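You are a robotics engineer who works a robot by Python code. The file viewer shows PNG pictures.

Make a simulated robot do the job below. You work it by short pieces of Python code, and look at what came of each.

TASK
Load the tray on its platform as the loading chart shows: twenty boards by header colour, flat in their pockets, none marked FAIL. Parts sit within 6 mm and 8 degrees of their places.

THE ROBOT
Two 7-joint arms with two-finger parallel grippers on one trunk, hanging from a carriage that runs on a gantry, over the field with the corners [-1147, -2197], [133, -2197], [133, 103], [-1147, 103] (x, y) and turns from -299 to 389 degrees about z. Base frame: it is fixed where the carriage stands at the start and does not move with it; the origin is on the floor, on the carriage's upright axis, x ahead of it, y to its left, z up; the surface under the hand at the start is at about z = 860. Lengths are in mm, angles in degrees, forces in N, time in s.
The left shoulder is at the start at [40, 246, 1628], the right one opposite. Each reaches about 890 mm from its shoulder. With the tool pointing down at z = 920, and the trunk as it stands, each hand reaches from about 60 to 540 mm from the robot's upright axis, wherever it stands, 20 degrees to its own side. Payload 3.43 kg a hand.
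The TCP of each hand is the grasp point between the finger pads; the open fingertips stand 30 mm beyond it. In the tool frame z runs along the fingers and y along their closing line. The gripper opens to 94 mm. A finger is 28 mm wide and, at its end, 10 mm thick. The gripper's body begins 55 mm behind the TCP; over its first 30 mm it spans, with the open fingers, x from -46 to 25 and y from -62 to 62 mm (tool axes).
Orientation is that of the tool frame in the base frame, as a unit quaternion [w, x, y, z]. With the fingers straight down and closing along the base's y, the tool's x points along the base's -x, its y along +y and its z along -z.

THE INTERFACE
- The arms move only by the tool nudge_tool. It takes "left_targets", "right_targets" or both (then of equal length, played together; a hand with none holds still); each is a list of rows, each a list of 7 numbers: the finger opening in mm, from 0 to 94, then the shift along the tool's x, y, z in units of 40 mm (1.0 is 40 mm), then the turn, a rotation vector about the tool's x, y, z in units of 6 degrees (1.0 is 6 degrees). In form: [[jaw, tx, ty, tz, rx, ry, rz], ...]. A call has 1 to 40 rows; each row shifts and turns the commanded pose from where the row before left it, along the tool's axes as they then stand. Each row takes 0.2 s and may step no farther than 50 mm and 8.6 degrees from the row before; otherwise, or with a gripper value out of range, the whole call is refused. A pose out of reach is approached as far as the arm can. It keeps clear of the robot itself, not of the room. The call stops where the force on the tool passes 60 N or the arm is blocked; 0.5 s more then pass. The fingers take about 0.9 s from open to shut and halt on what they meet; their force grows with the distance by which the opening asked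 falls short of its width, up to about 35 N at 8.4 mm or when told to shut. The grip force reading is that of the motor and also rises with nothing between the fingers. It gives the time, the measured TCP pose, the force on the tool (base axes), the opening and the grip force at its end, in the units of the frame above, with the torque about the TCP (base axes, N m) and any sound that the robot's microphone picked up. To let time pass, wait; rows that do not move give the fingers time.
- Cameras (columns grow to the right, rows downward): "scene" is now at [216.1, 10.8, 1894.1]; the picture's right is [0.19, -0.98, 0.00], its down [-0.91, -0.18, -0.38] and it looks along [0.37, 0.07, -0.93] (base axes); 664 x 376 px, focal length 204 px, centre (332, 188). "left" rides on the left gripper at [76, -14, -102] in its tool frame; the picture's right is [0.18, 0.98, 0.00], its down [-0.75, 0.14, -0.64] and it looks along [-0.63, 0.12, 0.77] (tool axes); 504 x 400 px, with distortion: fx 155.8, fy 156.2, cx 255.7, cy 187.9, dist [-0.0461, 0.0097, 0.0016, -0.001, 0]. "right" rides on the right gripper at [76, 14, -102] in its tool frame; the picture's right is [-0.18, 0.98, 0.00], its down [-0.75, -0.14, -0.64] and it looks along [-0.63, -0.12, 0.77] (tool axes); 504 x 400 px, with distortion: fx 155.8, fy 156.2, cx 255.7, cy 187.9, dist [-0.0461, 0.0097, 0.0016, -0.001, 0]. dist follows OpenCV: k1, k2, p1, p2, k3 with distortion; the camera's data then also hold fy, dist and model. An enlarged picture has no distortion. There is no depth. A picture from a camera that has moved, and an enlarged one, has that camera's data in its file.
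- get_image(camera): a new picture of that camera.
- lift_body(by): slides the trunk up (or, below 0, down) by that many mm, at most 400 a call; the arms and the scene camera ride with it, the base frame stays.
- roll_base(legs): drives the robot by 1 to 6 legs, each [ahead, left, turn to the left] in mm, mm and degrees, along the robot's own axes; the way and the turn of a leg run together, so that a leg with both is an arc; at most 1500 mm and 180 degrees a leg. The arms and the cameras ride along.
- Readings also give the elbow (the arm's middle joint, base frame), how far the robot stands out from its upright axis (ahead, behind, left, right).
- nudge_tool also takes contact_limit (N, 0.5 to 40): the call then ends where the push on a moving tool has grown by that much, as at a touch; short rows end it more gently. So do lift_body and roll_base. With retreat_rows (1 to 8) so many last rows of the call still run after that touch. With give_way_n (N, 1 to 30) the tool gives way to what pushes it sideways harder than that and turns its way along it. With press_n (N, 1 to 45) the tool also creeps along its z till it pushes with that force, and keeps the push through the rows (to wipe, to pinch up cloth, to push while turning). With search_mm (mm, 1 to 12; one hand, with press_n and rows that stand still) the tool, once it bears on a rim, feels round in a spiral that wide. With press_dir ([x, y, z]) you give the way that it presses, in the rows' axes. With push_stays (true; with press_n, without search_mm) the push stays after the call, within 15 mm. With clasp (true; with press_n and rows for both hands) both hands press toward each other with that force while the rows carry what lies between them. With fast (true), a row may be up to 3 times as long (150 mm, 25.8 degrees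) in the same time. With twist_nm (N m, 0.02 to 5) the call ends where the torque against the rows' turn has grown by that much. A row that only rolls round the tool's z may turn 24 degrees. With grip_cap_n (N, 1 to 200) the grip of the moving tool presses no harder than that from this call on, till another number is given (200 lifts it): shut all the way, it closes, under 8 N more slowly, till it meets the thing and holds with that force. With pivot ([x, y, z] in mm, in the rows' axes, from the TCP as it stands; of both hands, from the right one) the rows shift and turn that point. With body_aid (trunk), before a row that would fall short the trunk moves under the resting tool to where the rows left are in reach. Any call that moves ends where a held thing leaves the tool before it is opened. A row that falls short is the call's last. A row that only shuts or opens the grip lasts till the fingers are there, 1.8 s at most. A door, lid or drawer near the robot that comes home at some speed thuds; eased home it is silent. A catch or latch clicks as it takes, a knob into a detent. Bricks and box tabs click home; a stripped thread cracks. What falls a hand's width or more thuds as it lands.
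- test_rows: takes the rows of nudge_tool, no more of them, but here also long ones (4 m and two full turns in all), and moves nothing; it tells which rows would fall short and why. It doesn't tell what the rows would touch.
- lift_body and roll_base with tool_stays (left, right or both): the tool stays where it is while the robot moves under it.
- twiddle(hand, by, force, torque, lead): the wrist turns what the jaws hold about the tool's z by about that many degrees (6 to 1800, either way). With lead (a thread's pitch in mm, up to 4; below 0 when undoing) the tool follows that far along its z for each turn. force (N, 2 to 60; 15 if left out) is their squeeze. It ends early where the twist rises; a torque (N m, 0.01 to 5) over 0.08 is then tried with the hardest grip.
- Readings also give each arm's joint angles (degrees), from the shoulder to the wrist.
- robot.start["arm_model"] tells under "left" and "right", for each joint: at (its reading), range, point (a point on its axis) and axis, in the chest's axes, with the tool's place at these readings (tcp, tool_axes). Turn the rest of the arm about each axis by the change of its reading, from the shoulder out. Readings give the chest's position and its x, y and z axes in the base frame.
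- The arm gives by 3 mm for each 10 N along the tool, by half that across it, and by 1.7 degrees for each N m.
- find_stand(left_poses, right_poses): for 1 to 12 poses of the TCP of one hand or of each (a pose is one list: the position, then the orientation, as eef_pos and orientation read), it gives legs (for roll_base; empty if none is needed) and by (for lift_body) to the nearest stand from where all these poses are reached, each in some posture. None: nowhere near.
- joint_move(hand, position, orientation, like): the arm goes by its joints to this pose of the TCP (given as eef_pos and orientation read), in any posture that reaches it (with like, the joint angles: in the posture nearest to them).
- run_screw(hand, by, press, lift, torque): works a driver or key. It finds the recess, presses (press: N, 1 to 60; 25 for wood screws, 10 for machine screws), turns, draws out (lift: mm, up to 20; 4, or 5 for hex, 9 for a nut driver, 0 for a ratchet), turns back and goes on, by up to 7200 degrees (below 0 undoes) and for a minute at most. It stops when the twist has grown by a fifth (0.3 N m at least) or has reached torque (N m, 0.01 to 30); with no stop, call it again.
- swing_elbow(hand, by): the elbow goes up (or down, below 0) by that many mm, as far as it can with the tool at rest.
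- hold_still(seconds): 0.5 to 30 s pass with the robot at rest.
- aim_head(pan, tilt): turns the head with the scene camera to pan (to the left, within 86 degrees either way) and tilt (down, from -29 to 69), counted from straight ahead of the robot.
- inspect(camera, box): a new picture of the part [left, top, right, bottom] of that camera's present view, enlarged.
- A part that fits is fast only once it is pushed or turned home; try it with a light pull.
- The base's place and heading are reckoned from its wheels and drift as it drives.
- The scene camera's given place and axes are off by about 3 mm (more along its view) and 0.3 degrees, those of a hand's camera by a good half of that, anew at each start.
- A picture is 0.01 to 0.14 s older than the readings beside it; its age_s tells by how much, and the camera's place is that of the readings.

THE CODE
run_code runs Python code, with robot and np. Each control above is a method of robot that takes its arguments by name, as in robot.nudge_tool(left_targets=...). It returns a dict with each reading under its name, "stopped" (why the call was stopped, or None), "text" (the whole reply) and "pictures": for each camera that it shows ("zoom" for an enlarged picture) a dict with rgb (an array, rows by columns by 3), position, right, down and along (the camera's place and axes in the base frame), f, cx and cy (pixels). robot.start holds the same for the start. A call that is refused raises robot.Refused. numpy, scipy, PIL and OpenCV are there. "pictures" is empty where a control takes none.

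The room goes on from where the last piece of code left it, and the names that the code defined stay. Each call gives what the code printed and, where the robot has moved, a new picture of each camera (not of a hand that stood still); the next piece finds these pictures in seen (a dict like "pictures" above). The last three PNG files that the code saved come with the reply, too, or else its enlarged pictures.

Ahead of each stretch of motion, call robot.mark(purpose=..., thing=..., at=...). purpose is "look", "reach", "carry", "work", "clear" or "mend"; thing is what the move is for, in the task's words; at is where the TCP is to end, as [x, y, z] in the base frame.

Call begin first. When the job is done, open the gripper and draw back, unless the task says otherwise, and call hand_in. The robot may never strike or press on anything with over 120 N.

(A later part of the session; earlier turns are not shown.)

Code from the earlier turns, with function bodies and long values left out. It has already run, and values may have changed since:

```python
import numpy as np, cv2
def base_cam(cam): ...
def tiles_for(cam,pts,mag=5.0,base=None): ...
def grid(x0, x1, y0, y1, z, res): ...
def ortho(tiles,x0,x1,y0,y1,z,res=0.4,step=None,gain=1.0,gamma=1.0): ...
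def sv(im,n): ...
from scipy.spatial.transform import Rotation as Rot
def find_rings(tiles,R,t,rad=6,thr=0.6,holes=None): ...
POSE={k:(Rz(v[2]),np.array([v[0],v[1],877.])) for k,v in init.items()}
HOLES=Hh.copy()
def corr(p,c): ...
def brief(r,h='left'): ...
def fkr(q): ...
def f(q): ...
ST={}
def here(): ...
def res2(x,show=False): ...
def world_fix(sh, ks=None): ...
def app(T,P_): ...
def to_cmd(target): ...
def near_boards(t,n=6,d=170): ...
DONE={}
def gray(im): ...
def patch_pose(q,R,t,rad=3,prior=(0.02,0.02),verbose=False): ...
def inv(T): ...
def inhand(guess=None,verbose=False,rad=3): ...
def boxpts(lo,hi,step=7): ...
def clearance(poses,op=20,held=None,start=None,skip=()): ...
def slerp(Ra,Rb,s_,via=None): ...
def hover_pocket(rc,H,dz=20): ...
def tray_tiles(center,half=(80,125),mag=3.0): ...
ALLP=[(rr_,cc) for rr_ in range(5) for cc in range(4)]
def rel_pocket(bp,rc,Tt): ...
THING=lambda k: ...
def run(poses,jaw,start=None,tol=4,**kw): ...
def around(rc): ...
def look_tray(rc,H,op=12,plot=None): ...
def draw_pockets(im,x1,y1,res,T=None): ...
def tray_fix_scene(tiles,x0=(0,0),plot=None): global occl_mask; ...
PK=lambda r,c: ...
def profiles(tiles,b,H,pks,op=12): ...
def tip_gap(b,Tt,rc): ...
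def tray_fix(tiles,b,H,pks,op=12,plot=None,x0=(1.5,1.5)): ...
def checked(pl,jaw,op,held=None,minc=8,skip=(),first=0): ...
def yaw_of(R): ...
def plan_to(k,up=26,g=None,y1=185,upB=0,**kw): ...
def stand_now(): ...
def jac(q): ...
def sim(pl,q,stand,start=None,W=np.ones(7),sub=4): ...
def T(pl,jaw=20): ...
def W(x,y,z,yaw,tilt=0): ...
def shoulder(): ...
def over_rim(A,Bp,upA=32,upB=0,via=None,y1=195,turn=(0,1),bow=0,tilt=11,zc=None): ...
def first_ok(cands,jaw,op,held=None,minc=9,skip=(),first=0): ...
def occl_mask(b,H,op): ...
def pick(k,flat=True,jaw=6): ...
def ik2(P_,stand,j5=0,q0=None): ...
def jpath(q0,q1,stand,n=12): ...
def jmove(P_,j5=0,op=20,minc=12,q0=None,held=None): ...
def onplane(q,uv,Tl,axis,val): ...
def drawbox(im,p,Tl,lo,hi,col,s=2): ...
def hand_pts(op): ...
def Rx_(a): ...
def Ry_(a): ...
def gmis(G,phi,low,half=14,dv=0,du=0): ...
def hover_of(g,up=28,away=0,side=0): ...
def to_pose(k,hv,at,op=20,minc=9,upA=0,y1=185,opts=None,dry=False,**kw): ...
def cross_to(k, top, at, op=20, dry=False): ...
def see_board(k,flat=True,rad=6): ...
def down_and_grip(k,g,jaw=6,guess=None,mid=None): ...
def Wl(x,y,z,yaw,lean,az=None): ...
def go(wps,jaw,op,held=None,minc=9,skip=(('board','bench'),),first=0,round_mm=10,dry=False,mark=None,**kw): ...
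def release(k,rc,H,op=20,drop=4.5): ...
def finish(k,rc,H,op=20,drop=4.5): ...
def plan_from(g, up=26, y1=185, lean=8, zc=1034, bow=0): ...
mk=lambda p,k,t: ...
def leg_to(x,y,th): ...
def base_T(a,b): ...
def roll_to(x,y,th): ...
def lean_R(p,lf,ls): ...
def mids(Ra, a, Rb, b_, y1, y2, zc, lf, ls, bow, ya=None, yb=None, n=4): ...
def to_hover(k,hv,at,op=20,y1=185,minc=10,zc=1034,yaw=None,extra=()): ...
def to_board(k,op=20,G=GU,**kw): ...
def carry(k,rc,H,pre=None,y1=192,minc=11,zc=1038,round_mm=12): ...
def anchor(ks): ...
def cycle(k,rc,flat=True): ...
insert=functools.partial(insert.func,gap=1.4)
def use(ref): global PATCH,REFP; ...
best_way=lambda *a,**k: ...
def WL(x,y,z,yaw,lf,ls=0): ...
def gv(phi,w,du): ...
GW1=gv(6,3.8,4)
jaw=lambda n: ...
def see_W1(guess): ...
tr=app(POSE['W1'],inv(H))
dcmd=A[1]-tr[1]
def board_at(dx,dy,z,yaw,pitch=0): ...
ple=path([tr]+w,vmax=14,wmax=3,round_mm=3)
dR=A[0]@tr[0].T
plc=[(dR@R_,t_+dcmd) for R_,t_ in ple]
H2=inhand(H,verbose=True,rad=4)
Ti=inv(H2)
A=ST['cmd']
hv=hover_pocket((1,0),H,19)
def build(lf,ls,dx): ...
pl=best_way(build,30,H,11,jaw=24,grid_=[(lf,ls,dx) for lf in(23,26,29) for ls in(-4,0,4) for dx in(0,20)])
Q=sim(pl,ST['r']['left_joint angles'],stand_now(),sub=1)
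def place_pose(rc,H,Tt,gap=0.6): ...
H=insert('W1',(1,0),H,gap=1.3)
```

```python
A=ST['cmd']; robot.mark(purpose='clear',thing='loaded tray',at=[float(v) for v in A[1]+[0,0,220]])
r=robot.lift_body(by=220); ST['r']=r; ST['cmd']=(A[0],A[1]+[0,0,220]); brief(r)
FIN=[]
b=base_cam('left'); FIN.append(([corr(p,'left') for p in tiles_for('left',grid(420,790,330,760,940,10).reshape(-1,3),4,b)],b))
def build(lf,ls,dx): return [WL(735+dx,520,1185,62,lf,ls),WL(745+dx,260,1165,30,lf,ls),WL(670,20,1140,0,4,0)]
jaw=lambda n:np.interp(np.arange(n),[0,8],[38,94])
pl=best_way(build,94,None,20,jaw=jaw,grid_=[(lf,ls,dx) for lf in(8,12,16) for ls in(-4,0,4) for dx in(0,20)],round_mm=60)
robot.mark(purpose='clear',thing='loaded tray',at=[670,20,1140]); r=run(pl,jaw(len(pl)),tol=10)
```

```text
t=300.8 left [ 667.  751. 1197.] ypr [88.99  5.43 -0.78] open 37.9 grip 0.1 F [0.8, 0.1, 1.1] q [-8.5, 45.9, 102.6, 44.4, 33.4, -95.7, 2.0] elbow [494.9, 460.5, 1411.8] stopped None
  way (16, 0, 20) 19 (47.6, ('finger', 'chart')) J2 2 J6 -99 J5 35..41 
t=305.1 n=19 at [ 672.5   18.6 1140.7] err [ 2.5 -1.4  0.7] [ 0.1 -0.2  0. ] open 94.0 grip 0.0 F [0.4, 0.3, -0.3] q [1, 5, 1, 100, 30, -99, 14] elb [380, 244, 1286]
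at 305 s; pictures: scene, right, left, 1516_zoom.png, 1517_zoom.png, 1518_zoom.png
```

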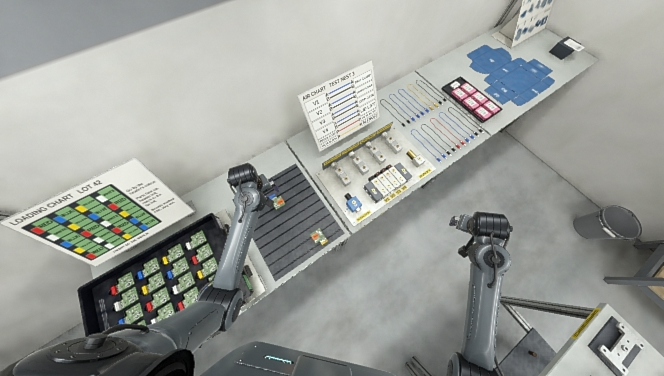

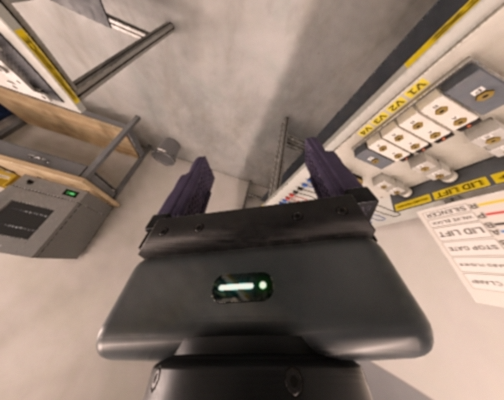

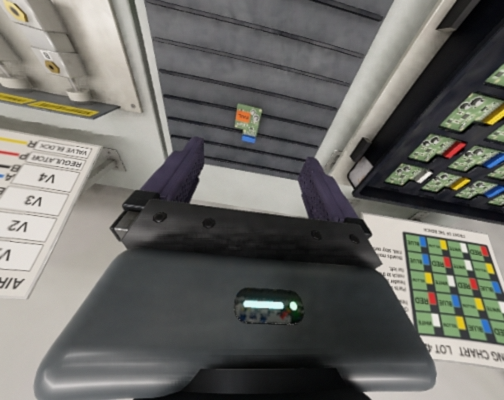

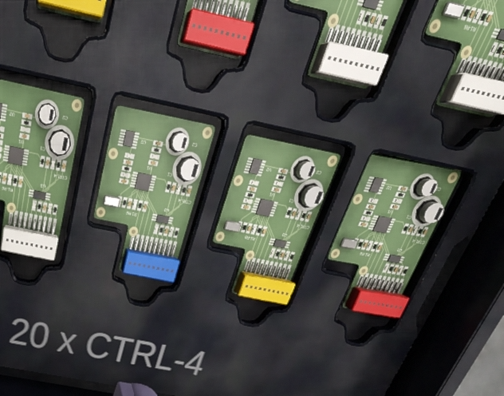

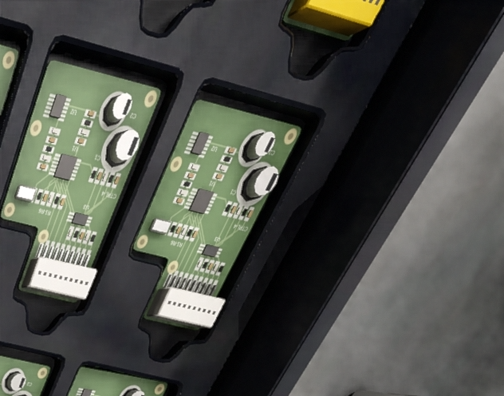

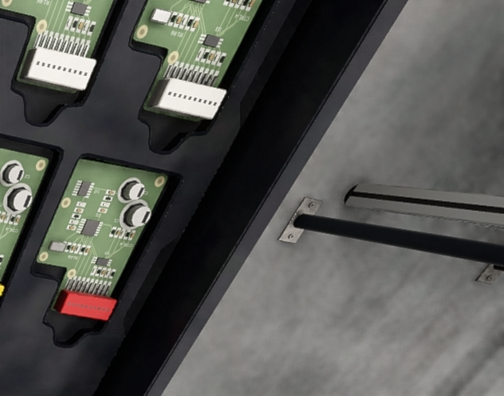

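```python
bs=base_cam('scene'); TS=[corr(p,'scene') for p in tiles_for('scene',grid(380,880,-220,860,920,10).reshape(-1,3),6,bs)]
sv(ortho(TS,380,830,240,860,941,0.5,None,gain=1.1,gamma=.85),'a.png')
sv(ortho(FIN[0][0],400,810,440,800,941,0.4,None,gain=1.1,gamma=.85),'b.png')
for k in('YF','BF'):
    for cam,tl in(('scene',TS),):
        o=find_rings(tl,*POSE[k],rad=6,thr=0.7); print(k,{i:np.round(v['X']-(POSE[k][0]@HOLES[i]+POSE[k][1]),1)[:2].tolist() for i,v in o.items()})
chart=['RBYW','WYBR','BRWY','YWRB','RWYB']; got={v[0]:k for k,v in DONE.items()}
print(len(got),all(got[rr_,cc][0]==chart[rr_][cc] for rr_,cc in ALLP))
for rr_ in range(5): print([ '%s %.1f,%.1f %.1f'%(got[rr_,cc],*DONE[got[rr_,cc]][1][:2],DONE[got[rr_,cc]][2][2]) for cc in range(4)])
for rc in ALLP:
    R,t=PK(*rc); o=find_rings(TS,R,t+[0,0,-3.0],rad=7,thr=0.75)
    if len(o)>=2: print(rc,len(o),np.round(np.mean([v['X']-(R@HOLES[i]+t) for i,v in o.items()],0)[:2],1),end='; ')
```

```text
YF {0: [0.0, -0.6], 2: [0.1, -0.6]}
BF {0: [-0.1, -0.6], 2: [-0.0, -0.7], 3: [0.1, -0.7]}
20 True
['R1 -0.7,0.0 0.1', 'B1 -0.2,0.7 0.4', 'Y5 -0.2,1.0 0.5', 'W3 1.1,-0.9 0.3']
['W1 1.0,-0.9 -0.2', 'Y2 -1.6,0.3 -0.2', 'B3 0.9,-0.2 0.2', 'R5 -1.1,0.1 0.6']
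['B2 0.4,-0.6 0.3', 'R2 0.0,1.2 -0.2', 'W2 0.0,0.3 0.2', 'Y3 -0.0,0.4 -0.3']
['Y1 0.7,0.0 0.0', 'W4 0.1,-0.7 0.2', 'R3 -0.1,0.5 0.2', 'B5 -1.5,-0.4 0.1']
['R4 -2.0,-1.7 1.0', 'W5 -0.4,-0.7 0.3', 'Y4 0.7,-0.1 -0.0', 'B4 -1.2,-1.2 0.2']
(0, 0) 4 [ 0.4 -0. ]; (0, 1) 4 [-0.5  0.3]; (0, 2) 4 [-1.1 -0. ]; (0, 3) 4 [1.  0.9]; (1, 0) 4 [1.5 1.3]; (1, 1) 4 [-0.3 -1. ]; (1, 2) 4 [0.5 0.7]; (1, 3) 4 [-0.4 -1. ]; (2, 0) 4 [0.7 1.2]; (2, 1) 4 [-1.4  0.6]; (2, 2) 4 [-0.5  0.3]; (2, 3) 3 [-0.9 -0. ]; (3, 1) 3 [0.3 0.8]; (3, 2) 3 [-1.   0.3]; (3, 3) 2 [-0.5 -1.4];
at 305 s; pictures: a.png, b.png
```

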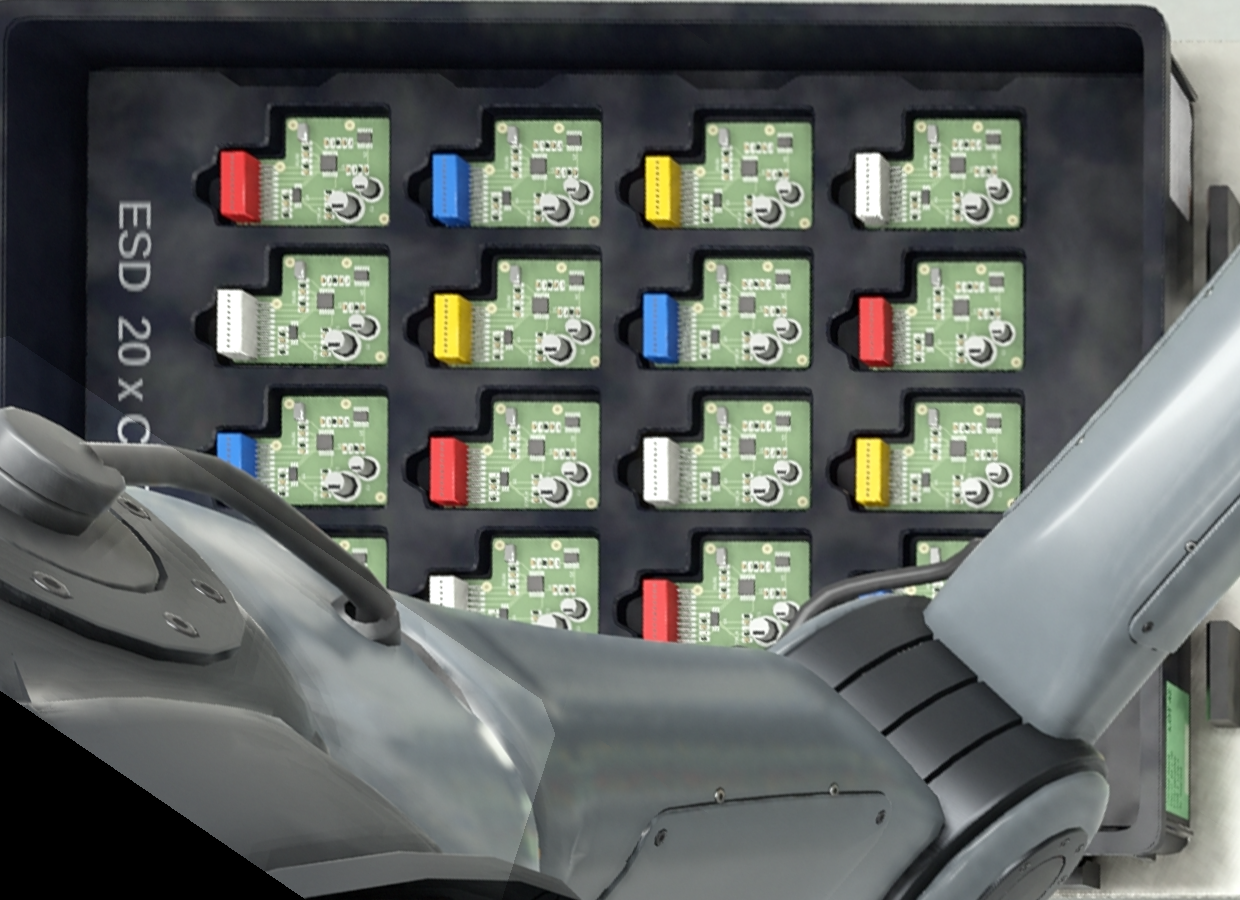

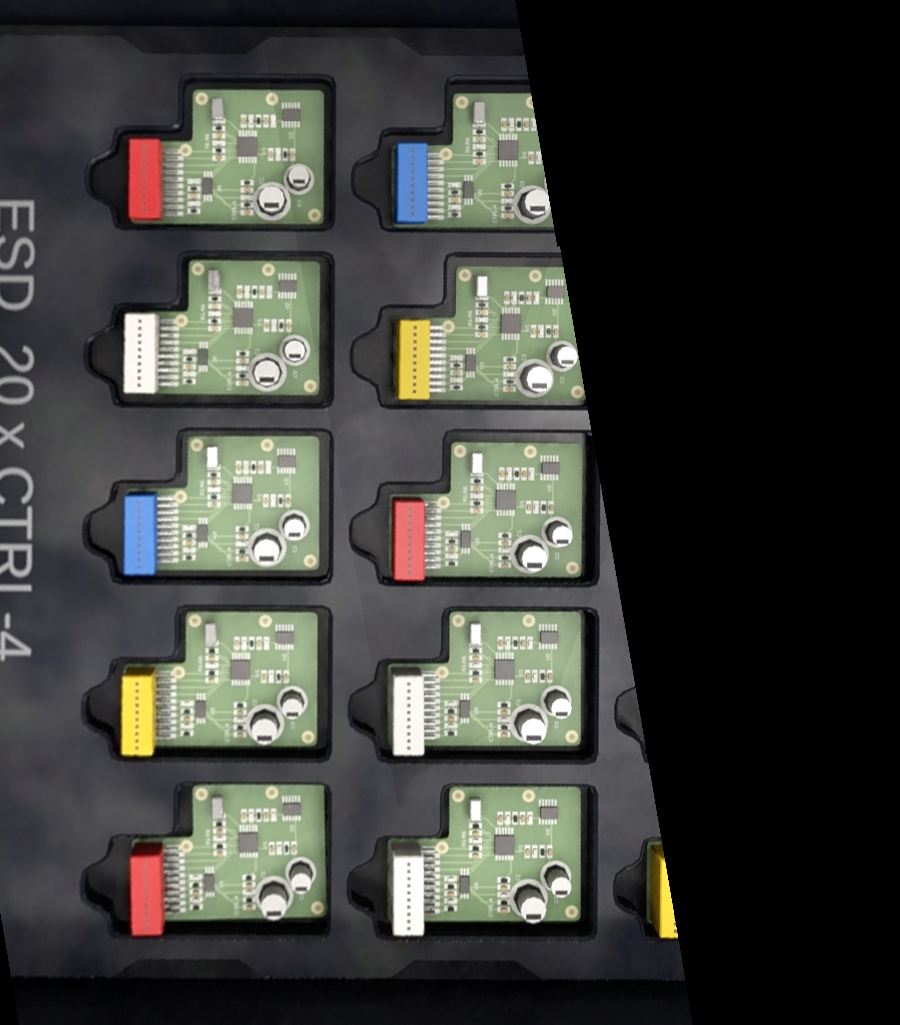

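Request:
hand_in()

```text
Handed in.
```

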